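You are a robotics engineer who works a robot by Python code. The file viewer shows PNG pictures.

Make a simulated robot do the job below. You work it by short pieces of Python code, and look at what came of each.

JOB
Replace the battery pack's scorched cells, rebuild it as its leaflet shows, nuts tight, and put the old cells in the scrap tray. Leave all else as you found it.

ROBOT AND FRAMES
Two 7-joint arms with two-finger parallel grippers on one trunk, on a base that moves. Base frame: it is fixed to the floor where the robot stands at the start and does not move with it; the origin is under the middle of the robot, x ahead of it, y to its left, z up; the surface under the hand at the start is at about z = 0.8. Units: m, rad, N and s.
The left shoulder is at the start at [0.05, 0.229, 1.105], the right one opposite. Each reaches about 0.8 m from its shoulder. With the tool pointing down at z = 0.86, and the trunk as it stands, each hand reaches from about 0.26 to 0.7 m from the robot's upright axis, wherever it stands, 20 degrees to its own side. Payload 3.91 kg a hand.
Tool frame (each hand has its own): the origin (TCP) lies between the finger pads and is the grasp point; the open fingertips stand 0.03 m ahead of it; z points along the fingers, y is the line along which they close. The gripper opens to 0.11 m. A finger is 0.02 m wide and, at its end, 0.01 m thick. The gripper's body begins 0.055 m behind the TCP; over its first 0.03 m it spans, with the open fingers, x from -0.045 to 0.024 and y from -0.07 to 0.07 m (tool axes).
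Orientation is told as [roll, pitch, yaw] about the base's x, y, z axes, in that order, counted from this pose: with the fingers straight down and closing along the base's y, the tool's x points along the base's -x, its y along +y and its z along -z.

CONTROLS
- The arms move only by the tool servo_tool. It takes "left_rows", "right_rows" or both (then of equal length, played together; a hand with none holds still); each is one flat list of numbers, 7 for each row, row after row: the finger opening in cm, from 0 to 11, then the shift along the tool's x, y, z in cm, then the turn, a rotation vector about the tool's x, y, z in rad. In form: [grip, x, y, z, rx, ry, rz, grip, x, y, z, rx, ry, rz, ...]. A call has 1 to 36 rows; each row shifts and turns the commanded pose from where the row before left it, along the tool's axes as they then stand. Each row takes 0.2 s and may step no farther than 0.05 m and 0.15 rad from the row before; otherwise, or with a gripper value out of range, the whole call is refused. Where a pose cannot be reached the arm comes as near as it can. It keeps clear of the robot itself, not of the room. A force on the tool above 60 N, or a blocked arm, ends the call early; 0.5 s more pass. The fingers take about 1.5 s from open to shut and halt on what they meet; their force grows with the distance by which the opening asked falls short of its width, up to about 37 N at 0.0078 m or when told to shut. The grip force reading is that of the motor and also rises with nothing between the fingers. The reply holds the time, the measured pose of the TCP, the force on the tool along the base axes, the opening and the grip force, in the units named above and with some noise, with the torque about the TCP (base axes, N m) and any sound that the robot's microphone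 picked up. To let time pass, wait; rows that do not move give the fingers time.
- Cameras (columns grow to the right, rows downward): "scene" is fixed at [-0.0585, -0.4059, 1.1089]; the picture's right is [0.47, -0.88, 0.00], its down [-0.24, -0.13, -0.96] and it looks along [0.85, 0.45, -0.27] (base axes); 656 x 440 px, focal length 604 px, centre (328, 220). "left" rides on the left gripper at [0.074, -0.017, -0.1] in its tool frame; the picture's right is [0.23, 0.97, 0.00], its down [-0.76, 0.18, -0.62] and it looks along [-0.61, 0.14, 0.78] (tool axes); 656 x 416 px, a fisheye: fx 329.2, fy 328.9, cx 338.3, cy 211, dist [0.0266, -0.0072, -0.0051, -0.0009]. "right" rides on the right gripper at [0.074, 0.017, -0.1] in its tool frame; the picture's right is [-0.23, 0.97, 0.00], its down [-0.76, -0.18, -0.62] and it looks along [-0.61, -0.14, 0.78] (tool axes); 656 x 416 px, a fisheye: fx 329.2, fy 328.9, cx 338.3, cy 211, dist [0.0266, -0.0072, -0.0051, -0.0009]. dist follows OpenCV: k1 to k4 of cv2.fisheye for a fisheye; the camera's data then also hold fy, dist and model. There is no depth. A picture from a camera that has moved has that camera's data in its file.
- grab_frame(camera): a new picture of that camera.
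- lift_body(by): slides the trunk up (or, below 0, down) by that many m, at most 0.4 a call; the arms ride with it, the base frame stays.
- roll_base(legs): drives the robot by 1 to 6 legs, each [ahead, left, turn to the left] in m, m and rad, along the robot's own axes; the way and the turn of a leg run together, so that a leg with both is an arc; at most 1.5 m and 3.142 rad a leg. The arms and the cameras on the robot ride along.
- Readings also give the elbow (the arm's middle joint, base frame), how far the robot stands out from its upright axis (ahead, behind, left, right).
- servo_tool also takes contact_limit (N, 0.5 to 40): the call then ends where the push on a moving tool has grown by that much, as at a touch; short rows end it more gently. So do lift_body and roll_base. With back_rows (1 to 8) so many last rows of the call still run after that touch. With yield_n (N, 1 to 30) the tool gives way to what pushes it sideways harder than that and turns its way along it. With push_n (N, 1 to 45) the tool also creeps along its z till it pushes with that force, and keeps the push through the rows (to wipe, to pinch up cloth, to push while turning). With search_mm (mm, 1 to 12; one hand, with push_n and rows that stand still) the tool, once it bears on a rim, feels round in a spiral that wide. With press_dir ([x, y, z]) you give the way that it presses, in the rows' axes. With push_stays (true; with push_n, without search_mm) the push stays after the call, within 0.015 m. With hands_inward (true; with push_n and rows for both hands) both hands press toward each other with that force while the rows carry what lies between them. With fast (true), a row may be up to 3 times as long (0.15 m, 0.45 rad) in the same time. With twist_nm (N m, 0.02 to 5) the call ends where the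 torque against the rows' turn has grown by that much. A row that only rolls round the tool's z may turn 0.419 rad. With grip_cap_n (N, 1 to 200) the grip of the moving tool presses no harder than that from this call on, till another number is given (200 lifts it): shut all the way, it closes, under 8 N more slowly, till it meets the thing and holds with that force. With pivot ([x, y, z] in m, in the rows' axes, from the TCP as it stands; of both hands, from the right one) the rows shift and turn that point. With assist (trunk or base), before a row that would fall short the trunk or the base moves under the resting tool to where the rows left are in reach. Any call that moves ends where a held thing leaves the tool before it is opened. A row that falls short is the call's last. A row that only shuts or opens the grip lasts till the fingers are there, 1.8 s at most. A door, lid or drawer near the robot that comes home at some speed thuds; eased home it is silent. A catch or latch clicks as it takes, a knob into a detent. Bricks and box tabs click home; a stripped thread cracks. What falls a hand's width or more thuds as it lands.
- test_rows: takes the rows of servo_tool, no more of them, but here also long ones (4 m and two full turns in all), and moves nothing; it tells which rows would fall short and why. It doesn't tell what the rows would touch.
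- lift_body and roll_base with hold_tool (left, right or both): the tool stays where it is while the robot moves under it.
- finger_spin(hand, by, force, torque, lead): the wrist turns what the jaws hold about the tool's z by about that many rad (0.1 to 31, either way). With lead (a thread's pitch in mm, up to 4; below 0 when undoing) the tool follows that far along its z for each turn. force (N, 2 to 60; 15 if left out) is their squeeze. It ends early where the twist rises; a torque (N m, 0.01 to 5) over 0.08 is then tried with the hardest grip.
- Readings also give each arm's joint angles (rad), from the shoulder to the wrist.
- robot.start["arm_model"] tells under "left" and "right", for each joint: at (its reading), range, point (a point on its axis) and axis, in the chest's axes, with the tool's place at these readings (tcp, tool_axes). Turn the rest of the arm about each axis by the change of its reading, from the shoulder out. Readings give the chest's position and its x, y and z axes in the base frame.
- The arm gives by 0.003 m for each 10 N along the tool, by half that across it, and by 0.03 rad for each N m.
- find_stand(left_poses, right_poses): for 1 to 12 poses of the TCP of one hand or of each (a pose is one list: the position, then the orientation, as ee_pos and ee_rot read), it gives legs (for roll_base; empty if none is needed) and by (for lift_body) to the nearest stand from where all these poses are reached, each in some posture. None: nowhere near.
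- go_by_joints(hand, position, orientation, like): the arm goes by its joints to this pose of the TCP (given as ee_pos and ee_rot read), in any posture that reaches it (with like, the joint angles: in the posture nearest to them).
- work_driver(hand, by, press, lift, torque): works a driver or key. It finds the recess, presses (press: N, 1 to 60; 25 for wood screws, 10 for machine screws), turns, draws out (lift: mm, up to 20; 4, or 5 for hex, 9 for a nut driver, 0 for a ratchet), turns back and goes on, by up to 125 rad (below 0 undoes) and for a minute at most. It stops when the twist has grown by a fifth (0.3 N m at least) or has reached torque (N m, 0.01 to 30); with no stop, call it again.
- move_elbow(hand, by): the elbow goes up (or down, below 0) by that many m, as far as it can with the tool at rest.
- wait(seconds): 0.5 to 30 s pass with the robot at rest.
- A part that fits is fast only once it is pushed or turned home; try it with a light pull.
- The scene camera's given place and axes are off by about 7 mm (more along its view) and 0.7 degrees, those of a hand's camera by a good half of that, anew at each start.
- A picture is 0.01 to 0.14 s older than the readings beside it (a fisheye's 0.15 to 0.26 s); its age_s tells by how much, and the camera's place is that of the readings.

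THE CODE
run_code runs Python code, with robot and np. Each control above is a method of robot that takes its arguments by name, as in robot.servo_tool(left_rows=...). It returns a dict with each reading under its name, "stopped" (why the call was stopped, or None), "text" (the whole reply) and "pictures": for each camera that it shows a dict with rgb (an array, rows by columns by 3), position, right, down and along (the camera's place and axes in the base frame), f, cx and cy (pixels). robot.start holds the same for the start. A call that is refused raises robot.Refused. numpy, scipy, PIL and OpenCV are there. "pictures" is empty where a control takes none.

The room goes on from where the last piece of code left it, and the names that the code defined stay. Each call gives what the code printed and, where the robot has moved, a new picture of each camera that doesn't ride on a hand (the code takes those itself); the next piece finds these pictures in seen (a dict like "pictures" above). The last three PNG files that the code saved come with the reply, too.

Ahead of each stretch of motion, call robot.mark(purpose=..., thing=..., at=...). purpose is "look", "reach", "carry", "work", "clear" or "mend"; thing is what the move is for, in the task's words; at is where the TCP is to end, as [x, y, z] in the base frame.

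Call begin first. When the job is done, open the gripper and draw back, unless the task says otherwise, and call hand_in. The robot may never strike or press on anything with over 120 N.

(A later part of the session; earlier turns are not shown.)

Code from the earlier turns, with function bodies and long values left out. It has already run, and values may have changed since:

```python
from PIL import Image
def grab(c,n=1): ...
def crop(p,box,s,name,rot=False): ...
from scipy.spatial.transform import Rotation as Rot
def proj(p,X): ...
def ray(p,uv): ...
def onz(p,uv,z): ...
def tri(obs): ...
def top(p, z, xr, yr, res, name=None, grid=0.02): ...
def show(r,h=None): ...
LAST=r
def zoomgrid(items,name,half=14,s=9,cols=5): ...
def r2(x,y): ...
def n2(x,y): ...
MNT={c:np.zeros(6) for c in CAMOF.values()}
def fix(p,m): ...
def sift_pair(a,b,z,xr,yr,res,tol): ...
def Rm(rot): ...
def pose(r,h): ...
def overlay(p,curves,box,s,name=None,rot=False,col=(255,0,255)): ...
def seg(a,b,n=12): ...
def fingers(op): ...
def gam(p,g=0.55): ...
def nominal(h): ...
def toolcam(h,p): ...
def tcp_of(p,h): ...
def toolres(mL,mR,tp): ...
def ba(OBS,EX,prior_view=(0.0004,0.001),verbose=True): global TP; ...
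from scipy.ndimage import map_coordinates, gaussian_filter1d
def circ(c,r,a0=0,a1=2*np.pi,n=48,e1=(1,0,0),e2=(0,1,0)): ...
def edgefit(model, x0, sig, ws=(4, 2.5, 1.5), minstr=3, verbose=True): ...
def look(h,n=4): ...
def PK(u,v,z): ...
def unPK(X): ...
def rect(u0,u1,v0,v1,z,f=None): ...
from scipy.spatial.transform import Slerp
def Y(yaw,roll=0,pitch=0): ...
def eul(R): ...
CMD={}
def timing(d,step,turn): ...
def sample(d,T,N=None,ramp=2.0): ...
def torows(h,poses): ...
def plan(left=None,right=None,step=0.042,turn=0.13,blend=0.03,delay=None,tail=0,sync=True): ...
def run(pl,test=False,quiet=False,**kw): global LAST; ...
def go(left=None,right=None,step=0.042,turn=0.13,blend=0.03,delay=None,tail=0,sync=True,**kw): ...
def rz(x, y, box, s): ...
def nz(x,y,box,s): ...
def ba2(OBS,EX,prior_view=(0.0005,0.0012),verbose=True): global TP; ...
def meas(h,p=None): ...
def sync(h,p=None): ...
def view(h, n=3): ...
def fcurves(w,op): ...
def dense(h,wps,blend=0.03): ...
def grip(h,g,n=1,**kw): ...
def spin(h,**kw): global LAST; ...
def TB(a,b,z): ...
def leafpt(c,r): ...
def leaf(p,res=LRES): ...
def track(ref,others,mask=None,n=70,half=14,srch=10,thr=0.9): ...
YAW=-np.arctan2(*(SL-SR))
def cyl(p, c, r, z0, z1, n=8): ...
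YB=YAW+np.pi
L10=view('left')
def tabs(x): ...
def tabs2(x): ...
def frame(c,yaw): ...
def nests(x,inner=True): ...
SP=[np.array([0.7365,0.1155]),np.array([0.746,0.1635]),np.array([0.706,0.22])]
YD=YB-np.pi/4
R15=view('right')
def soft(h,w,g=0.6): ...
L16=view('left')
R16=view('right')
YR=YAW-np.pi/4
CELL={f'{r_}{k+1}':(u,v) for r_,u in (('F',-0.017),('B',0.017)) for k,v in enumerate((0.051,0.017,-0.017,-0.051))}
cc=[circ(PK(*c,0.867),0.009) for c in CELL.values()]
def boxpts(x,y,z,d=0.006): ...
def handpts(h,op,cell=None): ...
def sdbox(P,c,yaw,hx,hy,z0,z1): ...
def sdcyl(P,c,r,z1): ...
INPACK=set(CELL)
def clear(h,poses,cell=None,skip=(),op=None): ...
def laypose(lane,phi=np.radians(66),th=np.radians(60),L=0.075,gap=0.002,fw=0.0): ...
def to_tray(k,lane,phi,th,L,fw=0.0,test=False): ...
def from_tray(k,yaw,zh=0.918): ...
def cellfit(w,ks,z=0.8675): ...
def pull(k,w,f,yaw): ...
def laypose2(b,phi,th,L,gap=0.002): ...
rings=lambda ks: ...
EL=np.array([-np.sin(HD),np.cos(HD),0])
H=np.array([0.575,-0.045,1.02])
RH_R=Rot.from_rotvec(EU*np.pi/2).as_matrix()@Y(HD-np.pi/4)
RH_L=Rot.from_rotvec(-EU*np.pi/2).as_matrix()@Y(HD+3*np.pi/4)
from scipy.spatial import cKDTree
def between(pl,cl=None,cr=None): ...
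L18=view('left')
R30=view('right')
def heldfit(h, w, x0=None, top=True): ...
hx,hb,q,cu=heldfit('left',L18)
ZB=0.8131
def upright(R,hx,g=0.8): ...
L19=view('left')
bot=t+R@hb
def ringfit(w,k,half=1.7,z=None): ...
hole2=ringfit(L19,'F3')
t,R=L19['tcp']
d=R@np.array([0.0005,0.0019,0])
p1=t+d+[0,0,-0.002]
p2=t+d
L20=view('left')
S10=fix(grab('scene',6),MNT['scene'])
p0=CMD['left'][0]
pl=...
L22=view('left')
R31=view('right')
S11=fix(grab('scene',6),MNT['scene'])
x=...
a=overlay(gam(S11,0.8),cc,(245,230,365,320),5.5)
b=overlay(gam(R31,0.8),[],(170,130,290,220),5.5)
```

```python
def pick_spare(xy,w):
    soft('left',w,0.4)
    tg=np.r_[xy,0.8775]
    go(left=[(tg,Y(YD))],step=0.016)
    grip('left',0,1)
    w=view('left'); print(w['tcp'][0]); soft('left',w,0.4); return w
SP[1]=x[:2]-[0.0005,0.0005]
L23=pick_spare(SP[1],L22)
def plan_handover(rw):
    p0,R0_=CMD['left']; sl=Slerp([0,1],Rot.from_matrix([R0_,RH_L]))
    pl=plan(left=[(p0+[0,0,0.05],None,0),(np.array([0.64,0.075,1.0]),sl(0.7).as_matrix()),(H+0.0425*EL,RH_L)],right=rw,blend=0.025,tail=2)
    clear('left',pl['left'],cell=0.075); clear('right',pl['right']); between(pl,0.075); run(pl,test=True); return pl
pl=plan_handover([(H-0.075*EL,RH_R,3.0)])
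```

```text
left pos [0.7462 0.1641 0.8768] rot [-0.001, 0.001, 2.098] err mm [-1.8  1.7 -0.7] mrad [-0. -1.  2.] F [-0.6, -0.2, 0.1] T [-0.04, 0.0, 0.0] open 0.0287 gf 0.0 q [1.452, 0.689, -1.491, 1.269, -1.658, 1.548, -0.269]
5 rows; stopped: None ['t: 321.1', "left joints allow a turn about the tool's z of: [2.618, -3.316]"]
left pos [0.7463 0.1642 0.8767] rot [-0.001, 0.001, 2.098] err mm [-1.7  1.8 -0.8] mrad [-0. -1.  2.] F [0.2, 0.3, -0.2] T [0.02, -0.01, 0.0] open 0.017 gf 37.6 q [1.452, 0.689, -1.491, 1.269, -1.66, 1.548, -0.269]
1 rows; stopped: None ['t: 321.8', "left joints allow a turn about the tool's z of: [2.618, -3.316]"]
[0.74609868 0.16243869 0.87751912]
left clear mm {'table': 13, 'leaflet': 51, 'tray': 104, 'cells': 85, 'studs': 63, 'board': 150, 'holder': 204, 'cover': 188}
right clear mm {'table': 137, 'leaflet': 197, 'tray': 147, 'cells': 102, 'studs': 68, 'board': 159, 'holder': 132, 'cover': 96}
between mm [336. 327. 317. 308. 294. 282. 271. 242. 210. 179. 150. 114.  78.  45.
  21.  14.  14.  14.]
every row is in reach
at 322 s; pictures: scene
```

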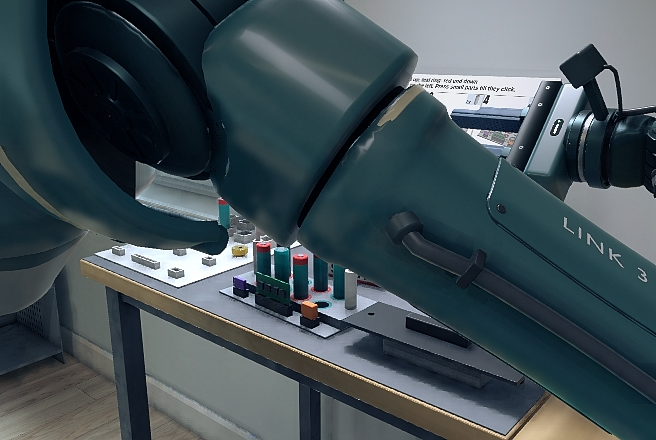

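```python
robot.mark(purpose='carry',thing='new cell',at=[float(a) for a in H+0.0425*EL])
run(pl); print(LAST['left_elbow'],LAST['right_elbow'])
def hand_measure():
    wl=view('left'); wr=view('right')
    hx,hb,q,cu=heldfit('left',wl)
    t,R=wl['tcp']; end=t+R@hb; tr_,Rr_=wr['tcp']; e0=Rr_.T@(end-tr_); a0=Rr_.T@(-R@np.array([hx[3],hx[4],1.])); print('by the left camera: end in right tool',e0.round(4),'lean',(a0/a0[2]).round(3))
    qr=fix(toolcam('right',wr),MNT['right'])
    def cur(x):
        c=np.array(x[:3]); a=np.array([x[3],x[4],1.]); a/=np.linalg.norm(a); e1=np.cross([0,1,0],a); e1/=np.linalg.norm(e1); e2=np.cross(a,e1)
        d=qr['position']-c; an=np.arctan2(d@e2,d@e1); b=np.arccos(0.009/np.hypot(d@e1,d@e2)); out=[circ(c+0.0005*a,0.0087,an+np.pi-1.3,an+np.pi+1.3,20,e1,e2)]
        for s in (1,-1):
            o=0.009*(np.cos(an+s*b)*e1+np.sin(an+s*b)*e2); out.append(seg(c+o+0.003*a,c+o+0.04*a,16))
        return out
    x=edgefit(lambda x:[(qr,c) for c in cur(x)],np.r_[e0,a0[:2]/a0[2]],[.002,.002,.0008,.01,.01],ws=(5,3,1.5))
    a=overlay(gam(q,0.8),cu,(260,40,420,240),4); b=overlay(gam(qr,0.8),cur(x),(250,40,410,240),4); Image.fromarray(np.hstack([a,b])).save('a.png')
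    return wl,wr,x,e0
L24,R32,ex,e0=hand_measure()
overlay(gam(R32,0.8),[],(0,0,656,416),2,'b.png');
```

```text
left pos [ 0.5834 -0.0038  1.0213] rot [1.569, 0.786, 2.94] err mm [-0.  -0.5  1.3] mrad [ 1. -1. -0.] F [-0.5, 0.0, 0.1] T [0.06, 0.0, -0.04] open 0.017 gf 37.3 q [0.86, 0.885, -0.925, 1.869, -0.574, 0.782, -0.539]
right pos [ 0.5611 -0.1172  1.0229] rot [1.576, 0.784, -0.196] err mm [1.  1.3 2.9] mrad [ 3. -2.  0.] F [0.2, -0.1, 0.5] T [0.03, -0.01, -0.06] open 0.0299 gf 0.0 q [0.663, 0.684, -0.628, 1.871, -0.927, 0.899, -1.854]
18 rows; stopped: None ['t: 325.7', "left joints allow a turn about the tool's z of: [2.793, -4.712]", "right joints allow a turn about the tool's z of: [6.283, -1.222]"]
[0.4452, 0.4234, 0.976] [0.2747, -0.4327, 0.9166]
fit [-0.0006 -0.0003  0.0099  0.0008  0.0039] med px [0.92, 0.26, 0.28, 0.31, 0.31]
bottom in tool [-0.0006 -0.0001  0.0749]
by the left camera: end in right tool [-0.0001 -0.0022  0.0403] lean [-0.005 -0.003  1.   ]
fit [ 0.0013 -0.0022  0.0407 -0.0048 -0.0054] med px [0.28, 0.2, 0.26]
at 326 s; pictures: scene, a.png, b.png
```

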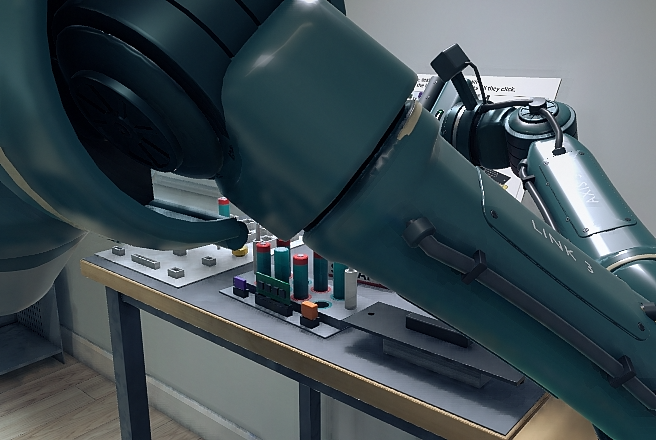

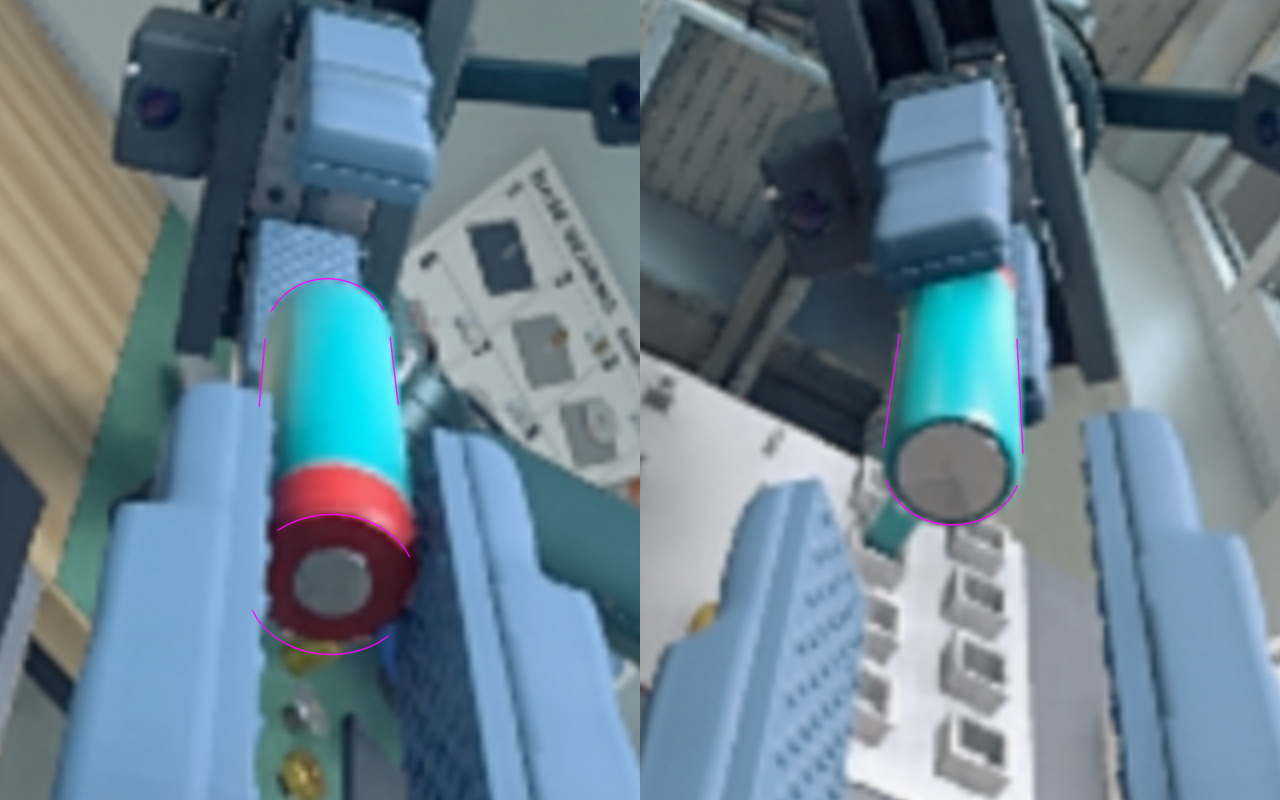

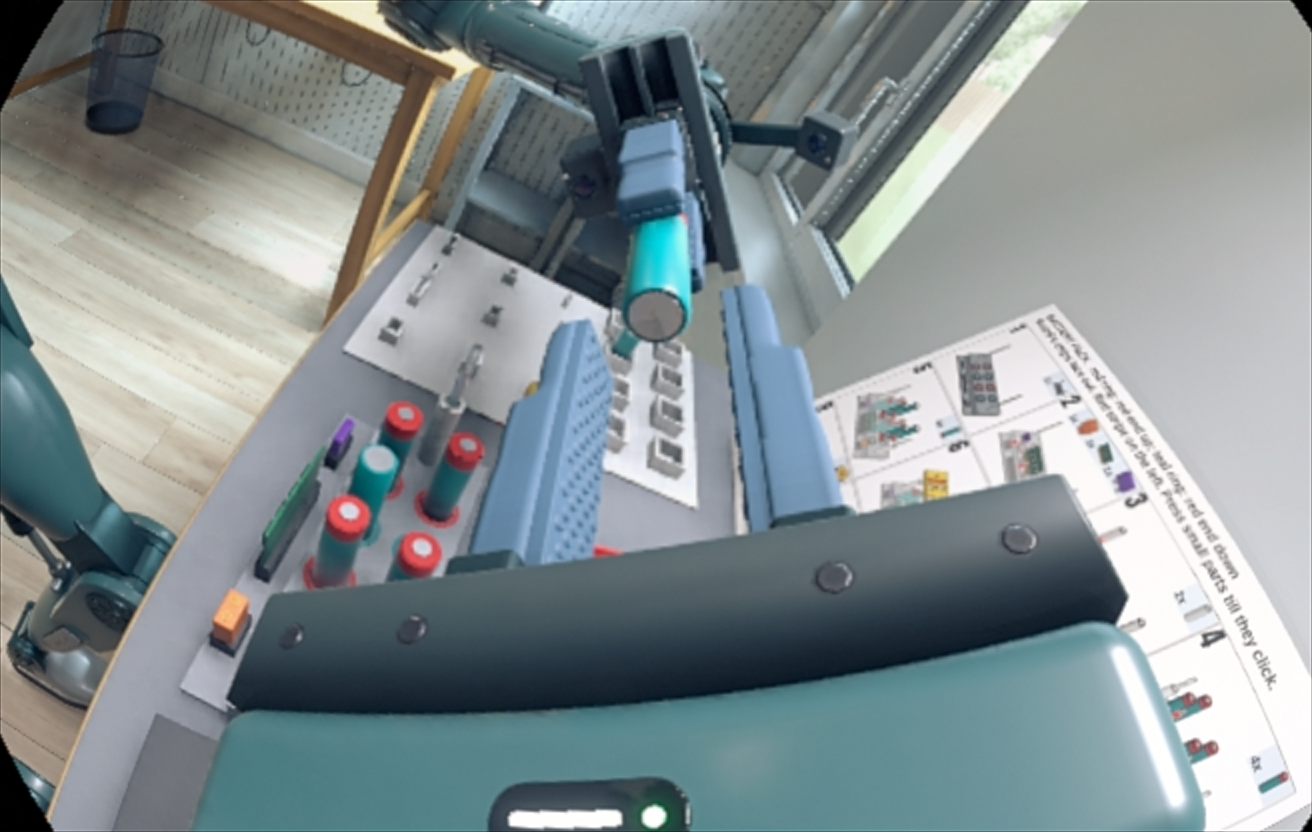

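```python
def take_over(wr,ex,e0):
    t,R=wr['tcp']; soft('right',wr,1.0)
    e=(ex[:3]+e0)/2; tg=t+R@(e-[0,0,0.0095])
    robot.mark(purpose='reach',thing='new cell',at=[float(a) for a in tg])
    go(right=[(tg,R)],step=0.014)
    r=grip('right',0,1); print('left F',r['left_ft_force'])
    assert 0.0155<r['right_opening']<0.0185
    robot.mark(purpose='clear',thing='new cell',at=[float(a) for a in CMD['left'][0]+0.05*EL])
    grip('left',2.9,1)
    return view('right')
R33=take_over(R32,ex,e0)
x=edgefit(lambda x:[(L22,circ([x[0],x[1],0.8675],0.0088,YD-1.3,YD+1.3,20))]+[(p_,c) for p_ in (L22,L10,R30) for c in cyl(p_,x,0.009,0.825,0.856)],SP[2],[.003,.003],ws=(3,2,1.2)); SP[2]=x[:2]
def plan_after(k,left_wps):
    p0,R0_=CMD['right']; hov=PK(*CELL[k],0.917); sl=Slerp([0,1],Rot.from_matrix([R0_,Y(YR)]))
    pl=plan(left=left_wps,right=[(np.r_[(p0[:2]+hov[:2])/2+[0,-0.01],1.012],sl(0.55).as_matrix(),0),(np.r_[hov[:2],0.975],Y(YR),0),(hov,Y(YR),0)],delay={'right':3},blend=0.02,tail=2)
    clear('left',pl['left']); clear('right',pl['right'],cell=0.0745); between(pl,None,0.0745); run(pl,test=True); return pl
p0,R0_=CMD['left']; sl=Slerp([0,1],Rot.from_matrix([R0_,Y(YD)]))
pl=plan_after('F4',[(p0+0.045*EL,None,2.9),(np.r_[SP[2]-[0.01,0.015],0.975],sl(0.9).as_matrix()),(np.r_[SP[2],0.92],Y(YD))])
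overlay(gam(R33,0.8),[],(200,0,480,280),3,'b.png');
```

```text
right pos [ 0.5653 -0.0872  1.0193] rot [1.573, 0.787, -0.198] err mm [-0.7 -0.3 -1.6] mrad [-2.  2. -0.] F [0.3, -0.1, 0.5] T [0.05, 0.03, 0.0] open 0.0299 gf 0.1 q [0.696, 0.623, -0.691, 1.873, -0.997, 0.838, -1.813]
5 rows; stopped: None ['t: 327.0', "right joints allow a turn about the tool's z of: [6.283, -1.222]"]
right pos [ 0.5648 -0.0876  1.0195] rot [1.574, 0.784, -0.194] err mm [-1.2 -0.7 -1.4] mrad [-1. -1.  3.] F [-0.2, 0.1, 0.2] T [0.05, -0.06, 0.01] open 0.0168 gf 36.7 q [0.695, 0.623, -0.691, 1.874, -0.997, 0.838, -1.813]
1 rows; stopped: None ['t: 327.8', "right joints allow a turn about the tool's z of: [6.283, -1.222]"]
left F [-0.5, 1.2, -0.6]
left pos [ 0.5837 -0.0036  1.0211] rot [1.567, 0.789, 2.938] err mm [ 0.3 -0.3  1.1] mrad [ 2. -4. -1.] F [-0.3, 0.5, 0.9] T [0.01, 0.01, 0.0] open 0.0289 gf 0.0 q [0.862, 0.887, -0.925, 1.868, -0.574, 0.784, -0.538]
1 rows; stopped: None ['t: 328.4', "left joints allow a turn about the tool's z of: [2.793, -4.712]"]
fit [0.7065 0.2229] med px [1.12, 0.21, 0.22, 0.1, 0.11, 0.42, 0.23]
left clear mm {'table': 90, 'leaflet': 115, 'tray': 122, 'cells': 89, 'studs': 65, 'board': 154, 'holder': 217, 'cover': 205}
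right clear mm {'table': 42, 'leaflet': 197, 'tray': 106, 'cells': 16, 'studs': 19, 'board': 24, 'holder': 113, 'cover': 55}
between mm [  4.  14.  34.  45.  57.  73.  90. 109. 130. 151. 173. 197. 215. 211.
 208. 201. 201. 203. 204. 204. 204.]
every row is in reach
at 328 s; pictures: scene, b.png
```

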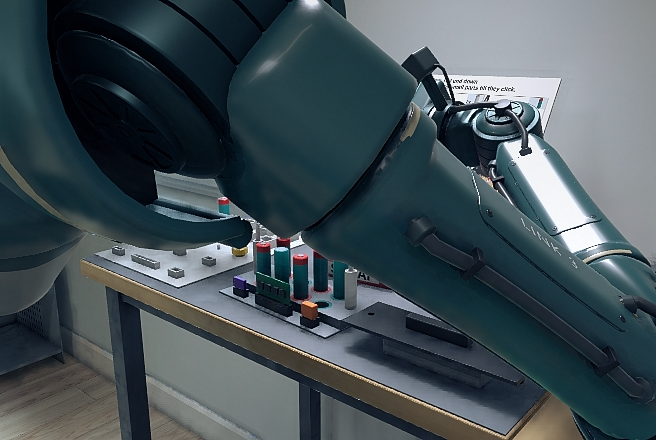

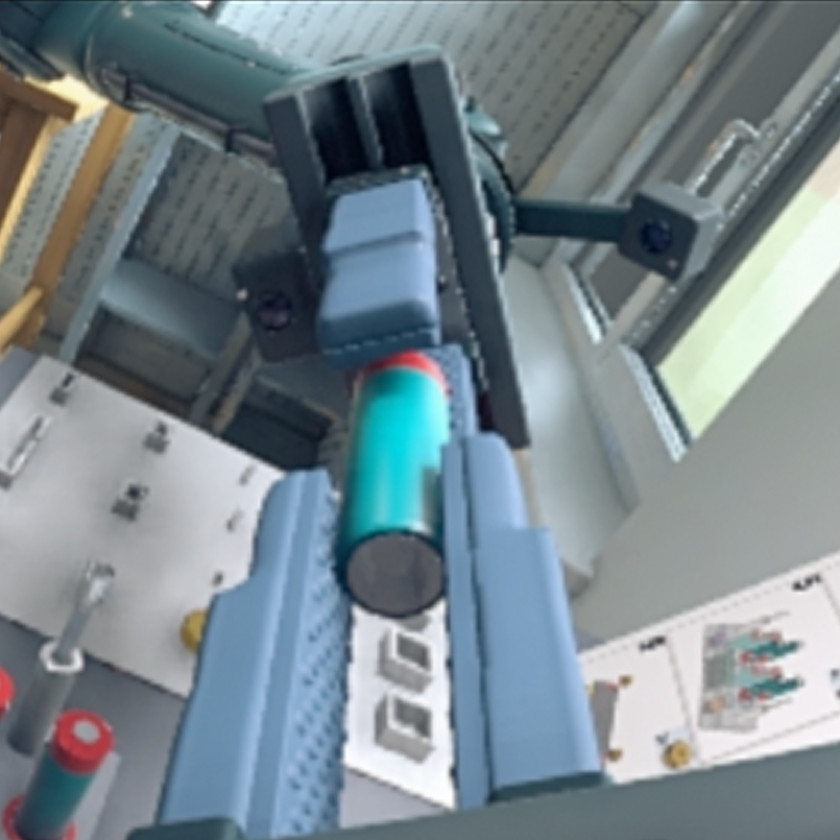

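```python
robot.mark(purpose='carry',thing='new cell',at=[float(a) for a in PK(*CELL['F4'],0.878)])
run(pl)
def hover_measure(k):
    w=view('right'); hx,hb,q,cu=heldfit('right',w); hole=ringfit(w,k,2.0); t,R=w['tcp']; bot=t+R@hb
    print('hole',hole.round(4),unPK(hole).round(4),'bottom',bot.round(4),'hole-bottom in tool',(R.T@(hole-bot)*1e3).round(1),'cmd err',((t-CMD['right'][0])*1e3).round(1))
    s=fix(grab('scene',6),MNT['scene']); uv=proj(s,hole).round().astype(int)
    a=overlay(gam(q,0.8),cu,(280,60,390,230),4,None,True); b=overlay(gam(w,0.8),[circ(hole,r_) for r_ in (0.0098,0.0131)],(280,60,390,230),4,None,True)
    c=overlay(gam(s,0.8),[],(uv[0]-22,uv[1]-56,uv[0]+22,uv[1]+12),10)
    Image.fromarray(np.hstack([a,b,c])).save('a.png'); return w,hx,hb,hole
R34,hx,hb,hole=hover_measure('F4')
L25=view('left')
x=edgefit(lambda x:[(L25,circ([x[0],x[1],0.8675],0.0088,YD-1.3,YD+1.3,20))]+[(L25,c) for c in cyl(L25,x,0.009,0.82,0.86)],SP[2],[.003,.003],ws=(3,2,1.2)); print(L25['tcp'][0]); SP[2]=x[:2]
overlay(L25,[circ(np.r_[x,0.8675],0.009)]+cyl(L25,x,0.009,0.82,0.86),(240,60,440,240),4,'b.png',True);
```

```text
left pos [0.7085 0.2229 0.9223] rot [0.002, -0.001, 2.097] err mm [2.  0.  2.3] mrad [-0.  2.  1.] F [-0.4, 0.4, -0.7] T [0.04, -0.04, -0.02] open 0.0289 gf 0.0 q [1.417, 0.911, -1.333, 1.515, -1.67, 1.684, -0.258]
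right pos [ 0.506  -0.078   0.9156] rot [-0.002, -0.005, -1.043] err mm [-1.9  0.  -1.4] mrad [-5. -1.  3.] F [0.4, 0.1, 0.0] T [-0.01, -0.01, 0.03] open 0.0168 gf 37.4 q [1.471, 0.356, -1.464, 1.909, -1.634, 1.674, -0.75]
21 rows; stopped: None ['t: 332.7', "left joints allow a turn about the tool's z of: [2.618, -3.142]", "right joints allow a turn about the tool's z of: [3.665, -2.094]"]
fit [-0.001  -0.0003  0.0103  0.0123 -0.0002] med px [0.32, 0.3, 0.11, 0.33, 0.12]
bottom in tool [-0.0002 -0.0003  0.0753]
fit [ 0.5076 -0.0775  0.0097  0.013 ] med px [0.19, 0.16]
hole [ 0.5076 -0.0775  0.8131] [-0.0174 -0.0506  0.8131] bottom [ 0.5065 -0.0795  0.841 ] hole-bottom in tool [ 1.2  2.1 27.9] cmd err [-1.3 -0.8 -0.7]
fit [0.7086 0.2214] med px [0.1, 0.4, 0.19]
[0.70864912 0.22144907 0.92220205]
at 333 s; pictures: scene, a.png, b.png
```

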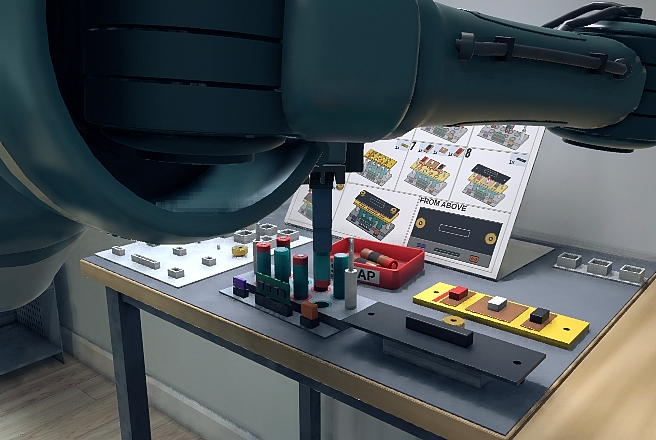

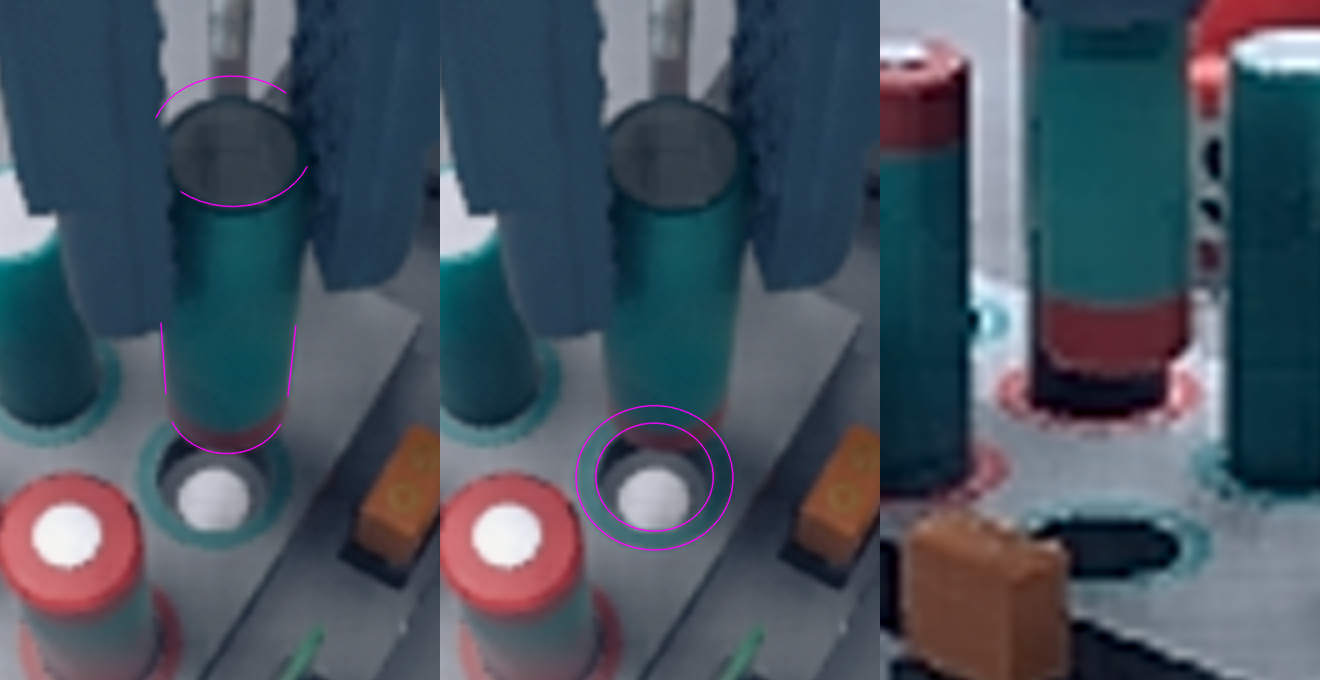

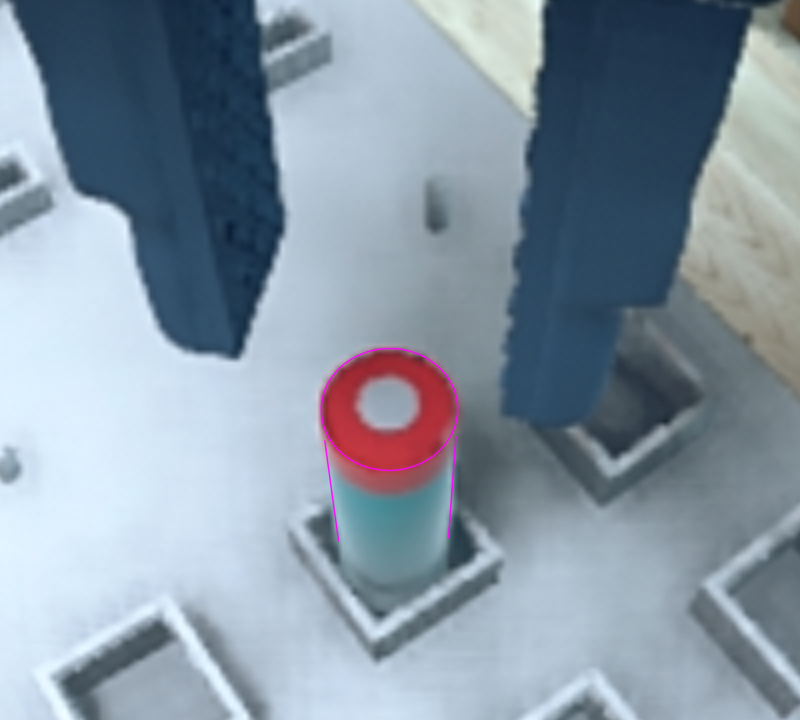

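```python
def to_rim(k,w,hb,hole,left=None):
    soft('right',w,0.4); Rt=Y(YR); tg=np.r_[hole[:2],ZB+0.005]-Rt@hb
    go(right=[(tg,Rt)],left=left,step=0.012,tail=1)
    w=view('right'); t,R=w['tcp']; h2=ringfit(w,k,1.5); bot=t+R@hb; d=h2-bot; print('hole-bottom in tool',(R.T@d*1e3).round(1))
    s=fix(grab('scene',6),MNT['scene']); uv=proj(s,hole).round().astype(int)
    a=overlay(gam(w,0.8),[circ(h2,r_) for r_ in (0.0098,0.0131)]+[circ(bot,0.009)],(300,80,380,160),8,None,True); b=overlay(gam(s,0.8),[],(uv[0]-25,uv[1]-35,uv[0]+25,uv[1]+15),12.8); Image.fromarray(np.hstack([a,b])).save('a.png')
    return w,d
soft('left',L25,0.4)
R35,d=to_rim('F4',R34,hb,hole,left=[(np.r_[SP[2],0.8775],Y(YD))])
```

```text
left pos [0.7106 0.2218 0.8767] rot [0.004, -0.001, 2.097] err mm [ 2.   0.4 -0.8] mrad [-1.  4.  1.] F [0.5, -0.2, 0.3] T [-0.01, -0.01, 0.02] open 0.0289 gf 0.1 q [1.34, 0.906, -1.358, 1.503, -1.71, 1.593, -0.267]
right pos [ 0.5063 -0.0769  0.8922] rot [-0.002, -0.003, -1.043] err mm [-1.5  0.3 -1.2] mrad [-4.  0.  3.] F [-1.3, -0.3, 0.1] T [0.0, -0.02, 0.02] open 0.0168 gf 37.1 q [1.431, 0.353, -1.503, 1.902, -1.688, 1.635, -0.752]
7 rows; stopped: None ['t: 334.2', "left joints allow a turn about the tool's z of: [2.618, -3.316]", "right joints allow a turn about the tool's z of: [3.84, -2.269]"]
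fit [ 0.5076 -0.0779  0.0098  0.0131] med px [0.21, 0.16]
hole-bottom in tool [-1.4  0.5  3.7]
at 334 s; pictures: scene, a.png
```

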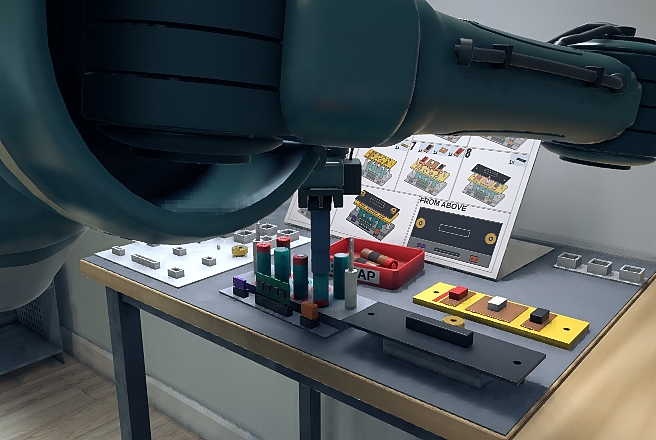

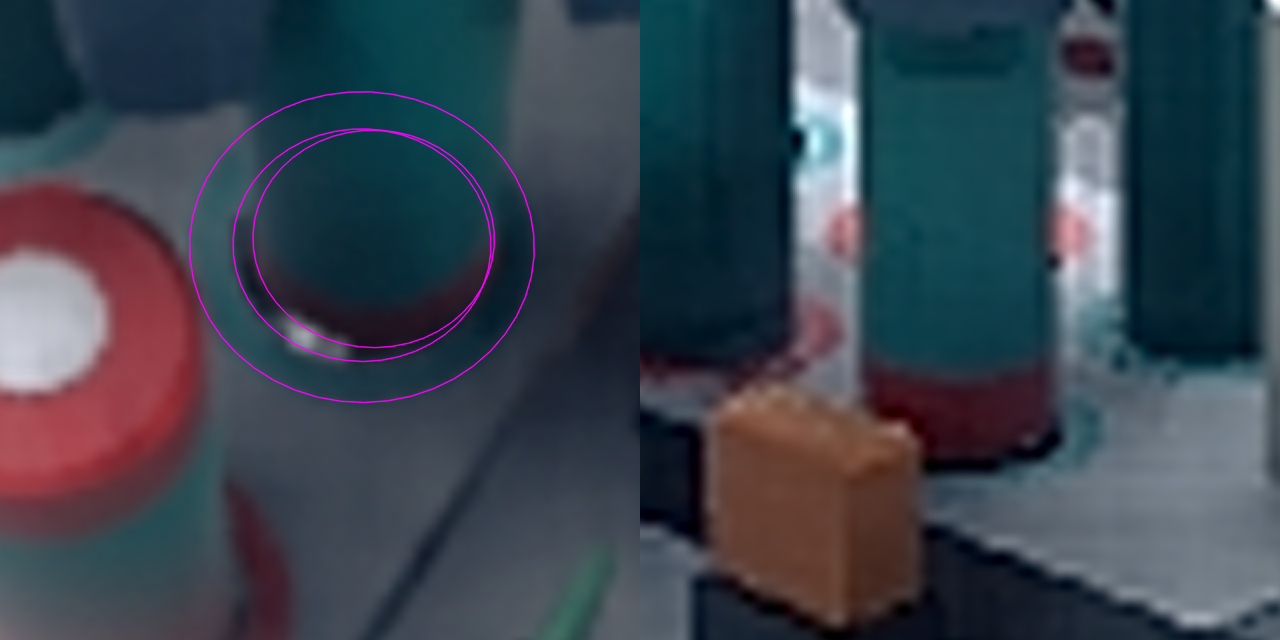

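```python
def seat(w,dxy,hb):
    t,R=w['tcp']; CMD['right']=(t,R); d=R@np.array([dxy[0],dxy[1],0]); d[2]=0
    p2=t+d; p2[2]=0.8005+hb[2]
    r=go(right=[(t+d+[0,0,-0.0015],R),(p2,R)],step=0.004,blend=0.0005,contact_limit=4)
    w=view('right'); print('bottom',(w['tcp'][0]+w['tcp'][1]@hb).round(4)); return w
R36=seat(R35,(-0.0005,0.0006),hb)
grip('left',0,1); L26=view('left'); print(L26['tcp'][0]); soft('left',L26,0.5)
S12=fix(grab('scene',6),MNT['scene'])
a=overlay(gam(R36,0.7),[],(280,80,400,200),5.4,None,True); b=overlay(gam(S12,0.8),[],(294,261,348,315),12); Image.fromarray(np.hstack([a,b])).save('a.png')
```

```text
right pos [ 0.5071 -0.0771  0.8797] rot [-0.002, -0.003, -1.043] err mm [-0.4 -0.6  3.9] mrad [ 0. -1.  1.] F [0.1, 1.0, 0.7] T [0.04, 0.04, 0.0] open 0.0168 gf 36.8 q [1.412, 0.354, -1.52, 1.894, -1.712, 1.616, -0.761]
6 rows; stopped: stopped in row 6 (right hand): the force on the tool changed by as much as was asked; the commanded pose now lies on the row's line, as far along as the tool got ['t: 336.0', "right joints allow a turn about the tool's z of: [3.84, -2.094]", "stopped in row 6 (right hand): the force on the tool changed by as much as was asked; the commanded pose now lies on the row's line, as far along as the tool got"]
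bottom [ 0.5068 -0.0781  0.8045]
left pos [0.7105 0.2217 0.8766] rot [0.004, 0.001, 2.097] err mm [ 1.9  0.3 -0.9] mrad [-3.  3.  1.] F [-0.7, 0.1, -0.6] T [0.0, -0.04, 0.02] open 0.017 gf 37.0 q [1.34, 0.908, -1.358, 1.503, -1.71, 1.593, -0.267]
1 rows; stopped: None ['t: 336.5', "left joints allow a turn about the tool's z of: [2.618, -3.316]"]
[0.710311   0.22106318 0.87662375]
at 337 s; pictures: scene, a.png
```

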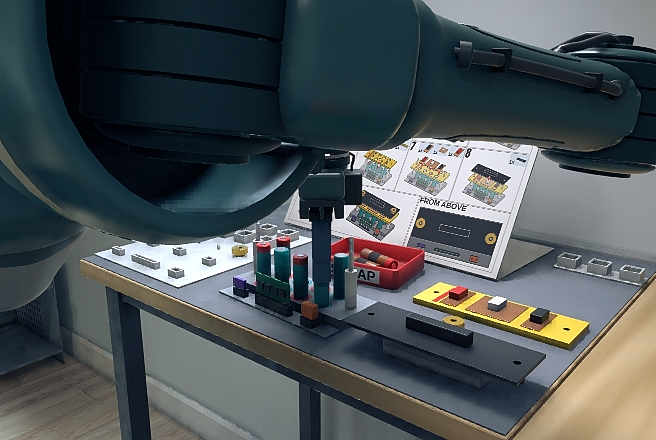

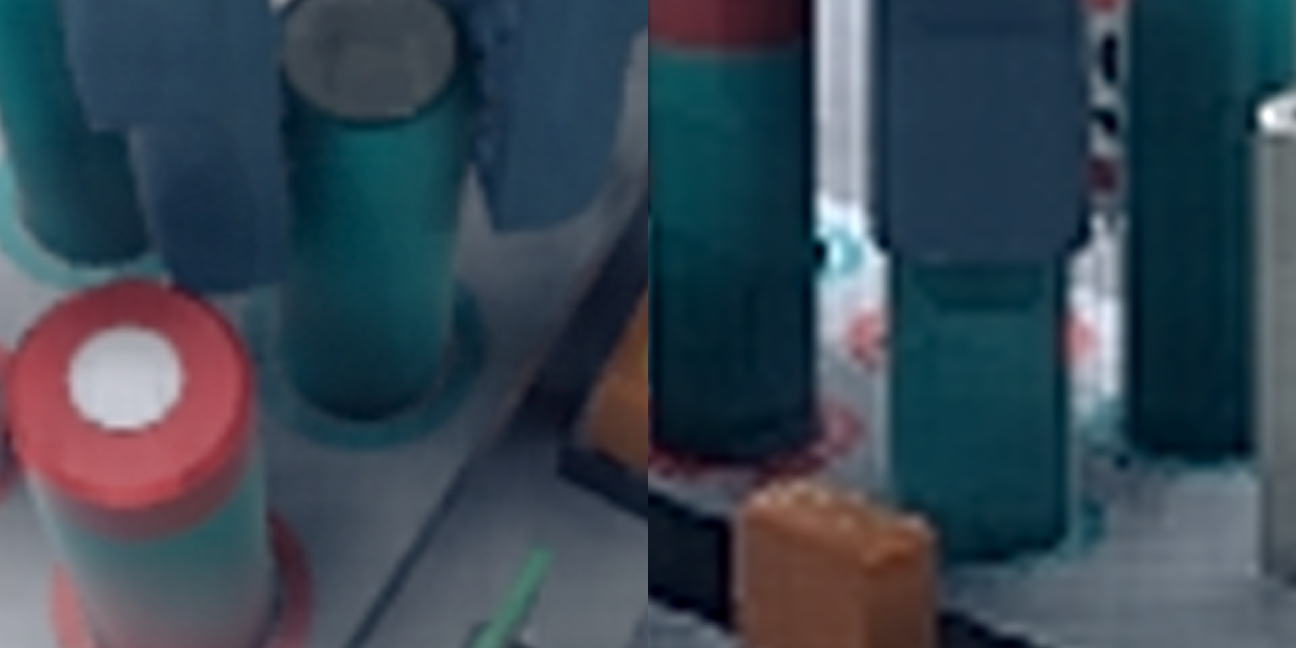

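```python
INPACK.add('F4'); CMD['right']=R36['tcp']
robot.mark(purpose='clear',thing='new cell',at=[float(a) for a in CMD['right'][0]+[0,0,0.08]])
grip('right',3.0,1,quiet=True)
p0,R0_=CMD['right']; sl=Slerp([0,1],Rot.from_matrix([R0_,RH_R]))
INPACK.discard('F4')
pl=plan_handover([(p0+[0,0,0.085],None,3.0),(H-0.085*EL+[-0.015,0,-0.005],sl(0.8).as_matrix(),3.0),(H-0.075*EL,RH_R,3.0)])
INPACK.add('F4')
```

```text
left clear mm {'table': 12, 'leaflet': 95, 'tray': 114, 'cells': 85, 'studs': 63, 'board': 150, 'holder': 204, 'cover': 188}
right clear mm {'table': 60, 'leaflet': 197, 'tray': 93, 'cells': 4, 'studs': 18, 'board': 33, 'holder': 112, 'cover': 43}
between mm [204. 202. 201. 207. 209. 212. 208. 185. 164. 142. 121.  96.  69.  40.
  20.  14.  14.  14.]
every row is in reach
at 337 s; pictures: scene
```

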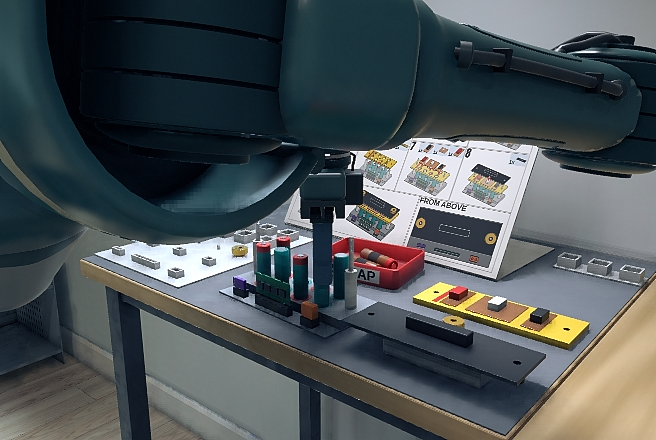

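```python
robot.mark(purpose='carry',thing='new cell',at=[float(a) for a in H+0.0425*EL])
run(pl); print(LAST['left_elbow'],LAST['right_elbow'])
L27,R37,ex,e0=hand_measure()
overlay(gam(R37,0.8),[],(0,0,656,416),2,'b.png');
```

```text
left pos [ 0.5848 -0.0038  1.0207] rot [1.57, 0.786, 2.941] err mm [ 1.4 -0.5  0.7] mrad [ 0. -1. -0.] F [-0.2, -0.5, -0.4] T [0.0, -0.01, 0.03] open 0.017 gf 37.3 q [0.78, 0.845, -0.824, 1.862, -0.663, 0.822, -0.482]
right pos [ 0.5606 -0.1195  1.0217] rot [1.576, 0.785, -0.201] err mm [ 0.5 -1.   1.7] mrad [ 4. -1. -5.] F [-0.4, 0.7, -1.0] T [0.01, 0.03, 0.0] open 0.0297 gf 0.0 q [0.677, 0.712, -0.668, 1.871, -0.885, 0.867, -1.894]
18 rows; stopped: None ['t: 340.9', "left joints allow a turn about the tool's z of: [2.793, -4.712]", "right joints allow a turn about the tool's z of: [6.283, -1.222]"]
[0.4407, 0.4156, 0.9638] [0.2728, -0.436, 0.9292]
fit [ 0.0003 -0.0001  0.0101 -0.0209 -0.0009] med px [0.3, 0.26, 0.27, 0.3, 0.3]
bottom in tool [-0.0011 -0.0002  0.0751]
by the left camera: end in right tool [-0.0012 -0.0011  0.0419] lean [0.001 0.014 1.   ]
fit [ 0.0005 -0.0003  0.0421  0.0039  0.006 ] med px [0.35, 0.1, 0.12]
at 341 s; pictures: scene, a.png, b.png
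```

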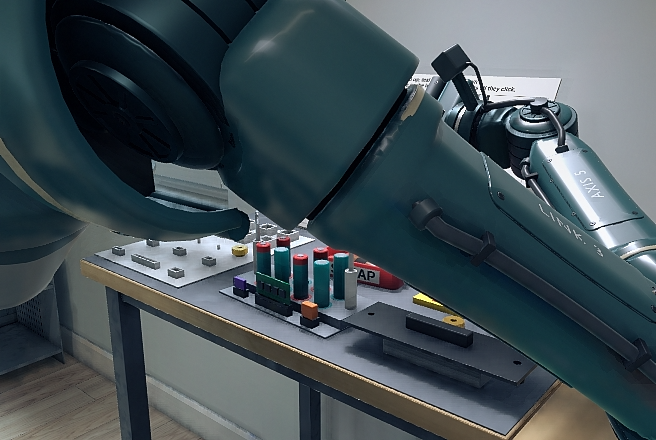

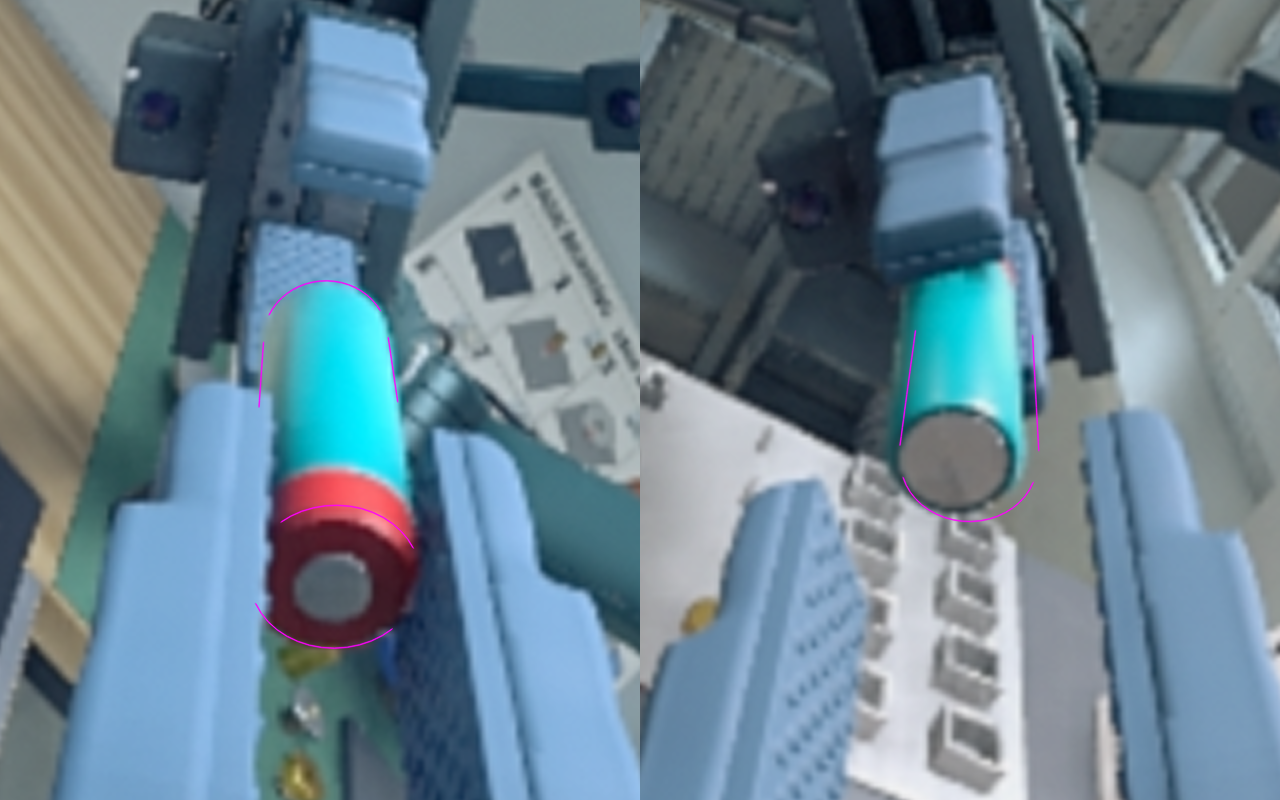

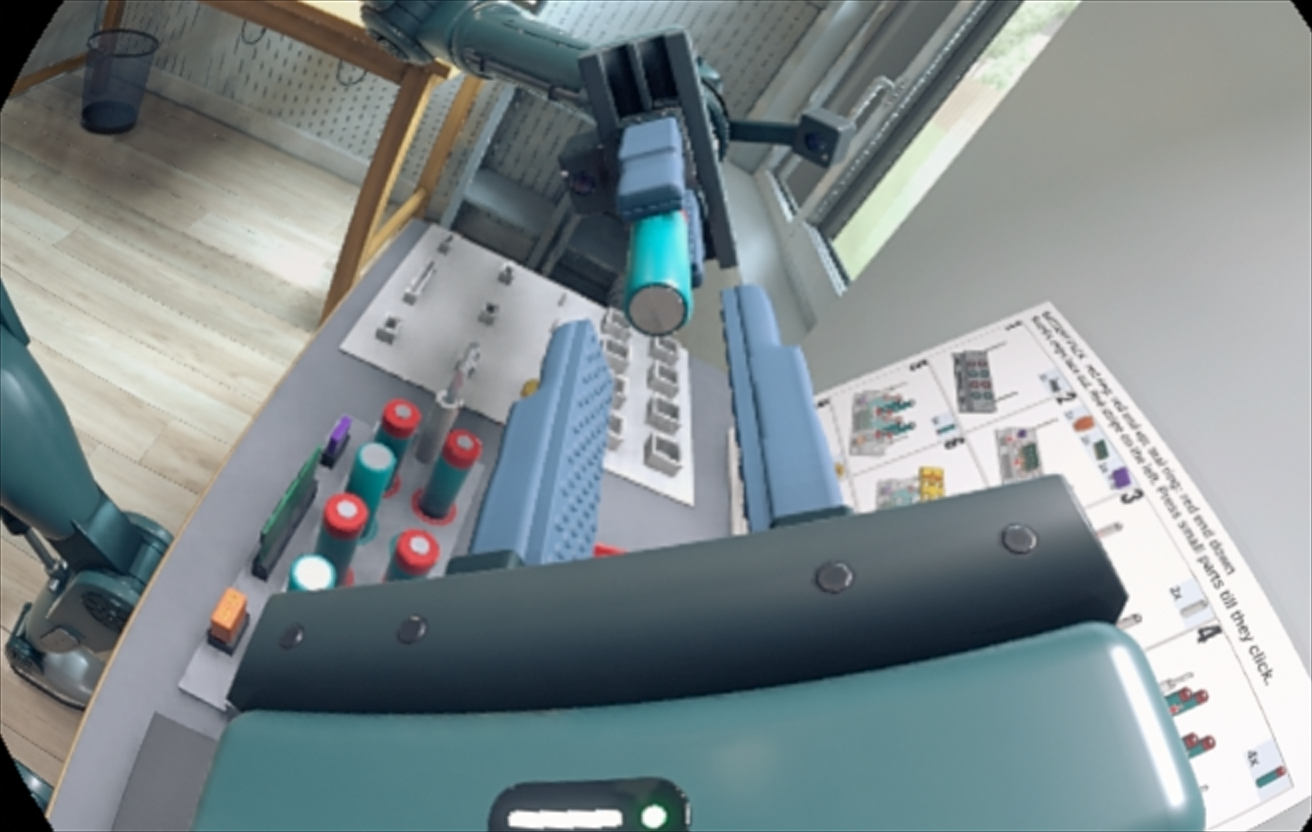

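```python
e=np.array([0.0003,-0.0016,0.042])
R38=take_over(R37,e,e)
p0,R0_=CMD['left']; sl=Slerp([0,1],Rot.from_matrix([R0_,Y(YD)])); NL=np.array([0.6353,0.1364])
pl=plan_after('B2',[(p0+0.06*EL,None,2.9),(np.r_[NL+[0,0.012],0.975],sl(0.85).as_matrix(),3.8),(np.r_[NL,0.88],Y(YD),3.8)])
```

```text
right pos [ 0.5656 -0.0856  1.02  ] rot [1.574, 0.785, -0.201] err mm [-0.2  1.3 -0.7] mrad [-2.  0.  1.] F [0.1, 0.0, 0.8] T [0.03, -0.02, 0.0] open 0.0297 gf 0.0 q [0.712, 0.649, -0.735, 1.876, -0.958, 0.801, -1.848]
5 rows; stopped: None ['t: 342.2', "right joints allow a turn about the tool's z of: [6.283, -1.222]"]
right pos [ 0.566  -0.0858  1.0203] rot [1.576, 0.785, -0.203] err mm [ 0.2  1.1 -0.4] mrad [-1. -0. -2.] F [1.3, -0.2, 1.3] T [0.04, 0.0, -0.04] open 0.0169 gf 36.2 q [0.712, 0.649, -0.735, 1.876, -0.958, 0.801, -1.848]
1 rows; stopped: None ['t: 342.7', "right joints allow a turn about the tool's z of: [6.283, -1.222]"]
left F [-1.3, -0.4, -0.9]
left pos [ 0.5847 -0.0036  1.0206] rot [1.566, 0.785, 2.937] err mm [ 1.3 -0.3  0.6] mrad [ 3. -0. -1.] F [0.0, -0.1, -0.6] T [-0.03, -0.01, -0.01] open 0.029 gf 0.2 q [0.784, 0.845, -0.826, 1.861, -0.663, 0.826, -0.48]
1 rows; stopped: None ['t: 343.4', "left joints allow a turn about the tool's z of: [2.793, -4.712]"]
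left clear mm {'table': 50, 'leaflet': 135, 'tray': 113, 'cells': 89, 'studs': 54, 'board': 145, 'holder': 218, 'cover': 205}
right clear mm {'table': 42, 'leaflet': 188, 'tray': 58, 'cells': 16, 'studs': 47, 'board': 49, 'holder': 133, 'cover': 96}
between mm [  5.  16.  43.  48.  52.  56.  61.  68.  77.  87.  97. 107. 115.  92.
  72.  58.  42.  31.  28.  28.  28.]
every row is in reach
at 343 s; pictures: scene
```

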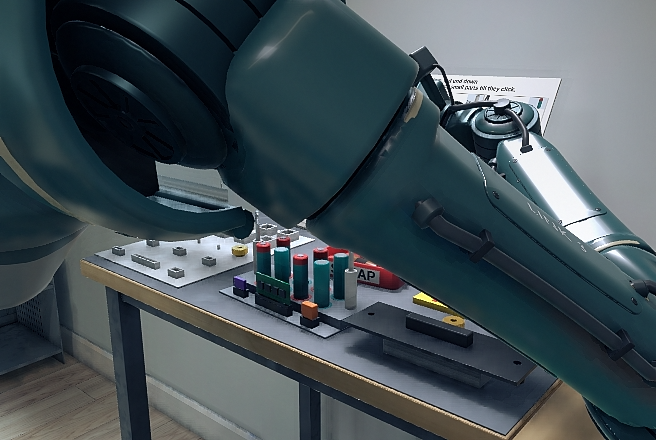

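```python
for yw in (YD,YB-0.3,YB,YB+0.4,YB+0.8,YB+1.57):
  for zz in (0.88,):
    A=cKDTree(handpts('left',0.038)@Y(yw).T+np.r_[NL,zz])
    print(round(yw,2),zz,[round(A.query(handpts('right',0.03)@Y(y2).T+p_)[0].min()*1e3) for p_,y2 in ((PK(*CELL['B2'],0.917),YR),(PK(*CELL['B2'],0.877),YR),(PK(0,0,0.902),YAW),(PK(0,0,0.96),YAW))])
```

```text
2.1 0.88 [28, 28, 45, 46]
2.58 0.88 [20, 20, 45, 46]
2.88 0.88 [21, 21, 49, 50]
3.28 0.88 [17, 17, 36, 38]
3.68 0.88 [30, 30, 42, 44]
4.45 0.88 [22, 22, 67, 67]
at 343 s; pictures: none, as the robot has not moved
```

```python
LW=np.r_[NL+[0.006,0.036],0.9]
pl=plan_after('B2',[(p0+0.06*EL,None,2.9),(LW+[-0.008,-0.01,0.07],sl(0.85).as_matrix(),3.8),(LW,Y(YD),3.8)])
robot.mark(purpose='carry',thing='new cell',at=[float(a) for a in PK(*CELL['B2'],0.878)])
run(pl)
R39,hx,hb,hole=hover_measure('B2')
```

```text
left clear mm {'table': 70, 'leaflet': 148, 'tray': 122, 'cells': 89, 'studs': 65, 'board': 154, 'holder': 217, 'cover': 205}
right clear mm {'table': 42, 'leaflet': 188, 'tray': 58, 'cells': 16, 'studs': 47, 'board': 49, 'holder': 133, 'cover': 96}
between mm [  5.  15.  43.  48.  53.  58.  64.  72.  81.  91. 103. 112. 123. 102.
  81.  67.  59.  57.  57.  57.  57.]
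every row is in reach
left pos [0.6401 0.1726 0.8997] rot [0.001, 0.0, 2.098] err mm [-1.2  0.2 -0.3] mrad [-1.  1.  2.] F [0.0, 0.3, 0.5] T [-0.01, 0.03, 0.03] open 0.0378 gf 0.1 q [1.293, 0.927, -1.269, 1.815, -1.71, 1.686, 0.009]
right pos [ 0.5574 -0.0235  0.9167] rot [-0.001, 0.004, -1.044] err mm [-0.9 -2.5 -0.3] mrad [3. 3. 2.] F [-0.3, 0.0, -0.5] T [0.0, -0.02, -0.03] open 0.0169 gf 36.4 q [1.555, 0.141, -1.559, 1.597, -1.583, 1.581, -0.84]
21 rows; stopped: None ['t: 347.8', "left joints allow a turn about the tool's z of: [2.967, -2.967]", "right joints allow a turn about the tool's z of: [3.84, -2.094]"]
fit [-0.0002 -0.0002  0.0108 -0.0015 -0.0015] med px [0.42, 0.43, 0.26, 0.46, 0.27]
bottom in tool [-0.0003 -0.0003  0.0758]
fit [ 0.5571 -0.0215  0.0096  0.013 ] med px [0.2, 0.19]
hole [ 0.5571 -0.0215  0.8131] [0.0159 0.0163 0.8131] bottom [ 0.5568 -0.024   0.8409] hole-bottom in tool [ 2.   1.6 27.8] cmd err [-1.2 -2.7 -0.3]
at 348 s; pictures: scene, a.png
```

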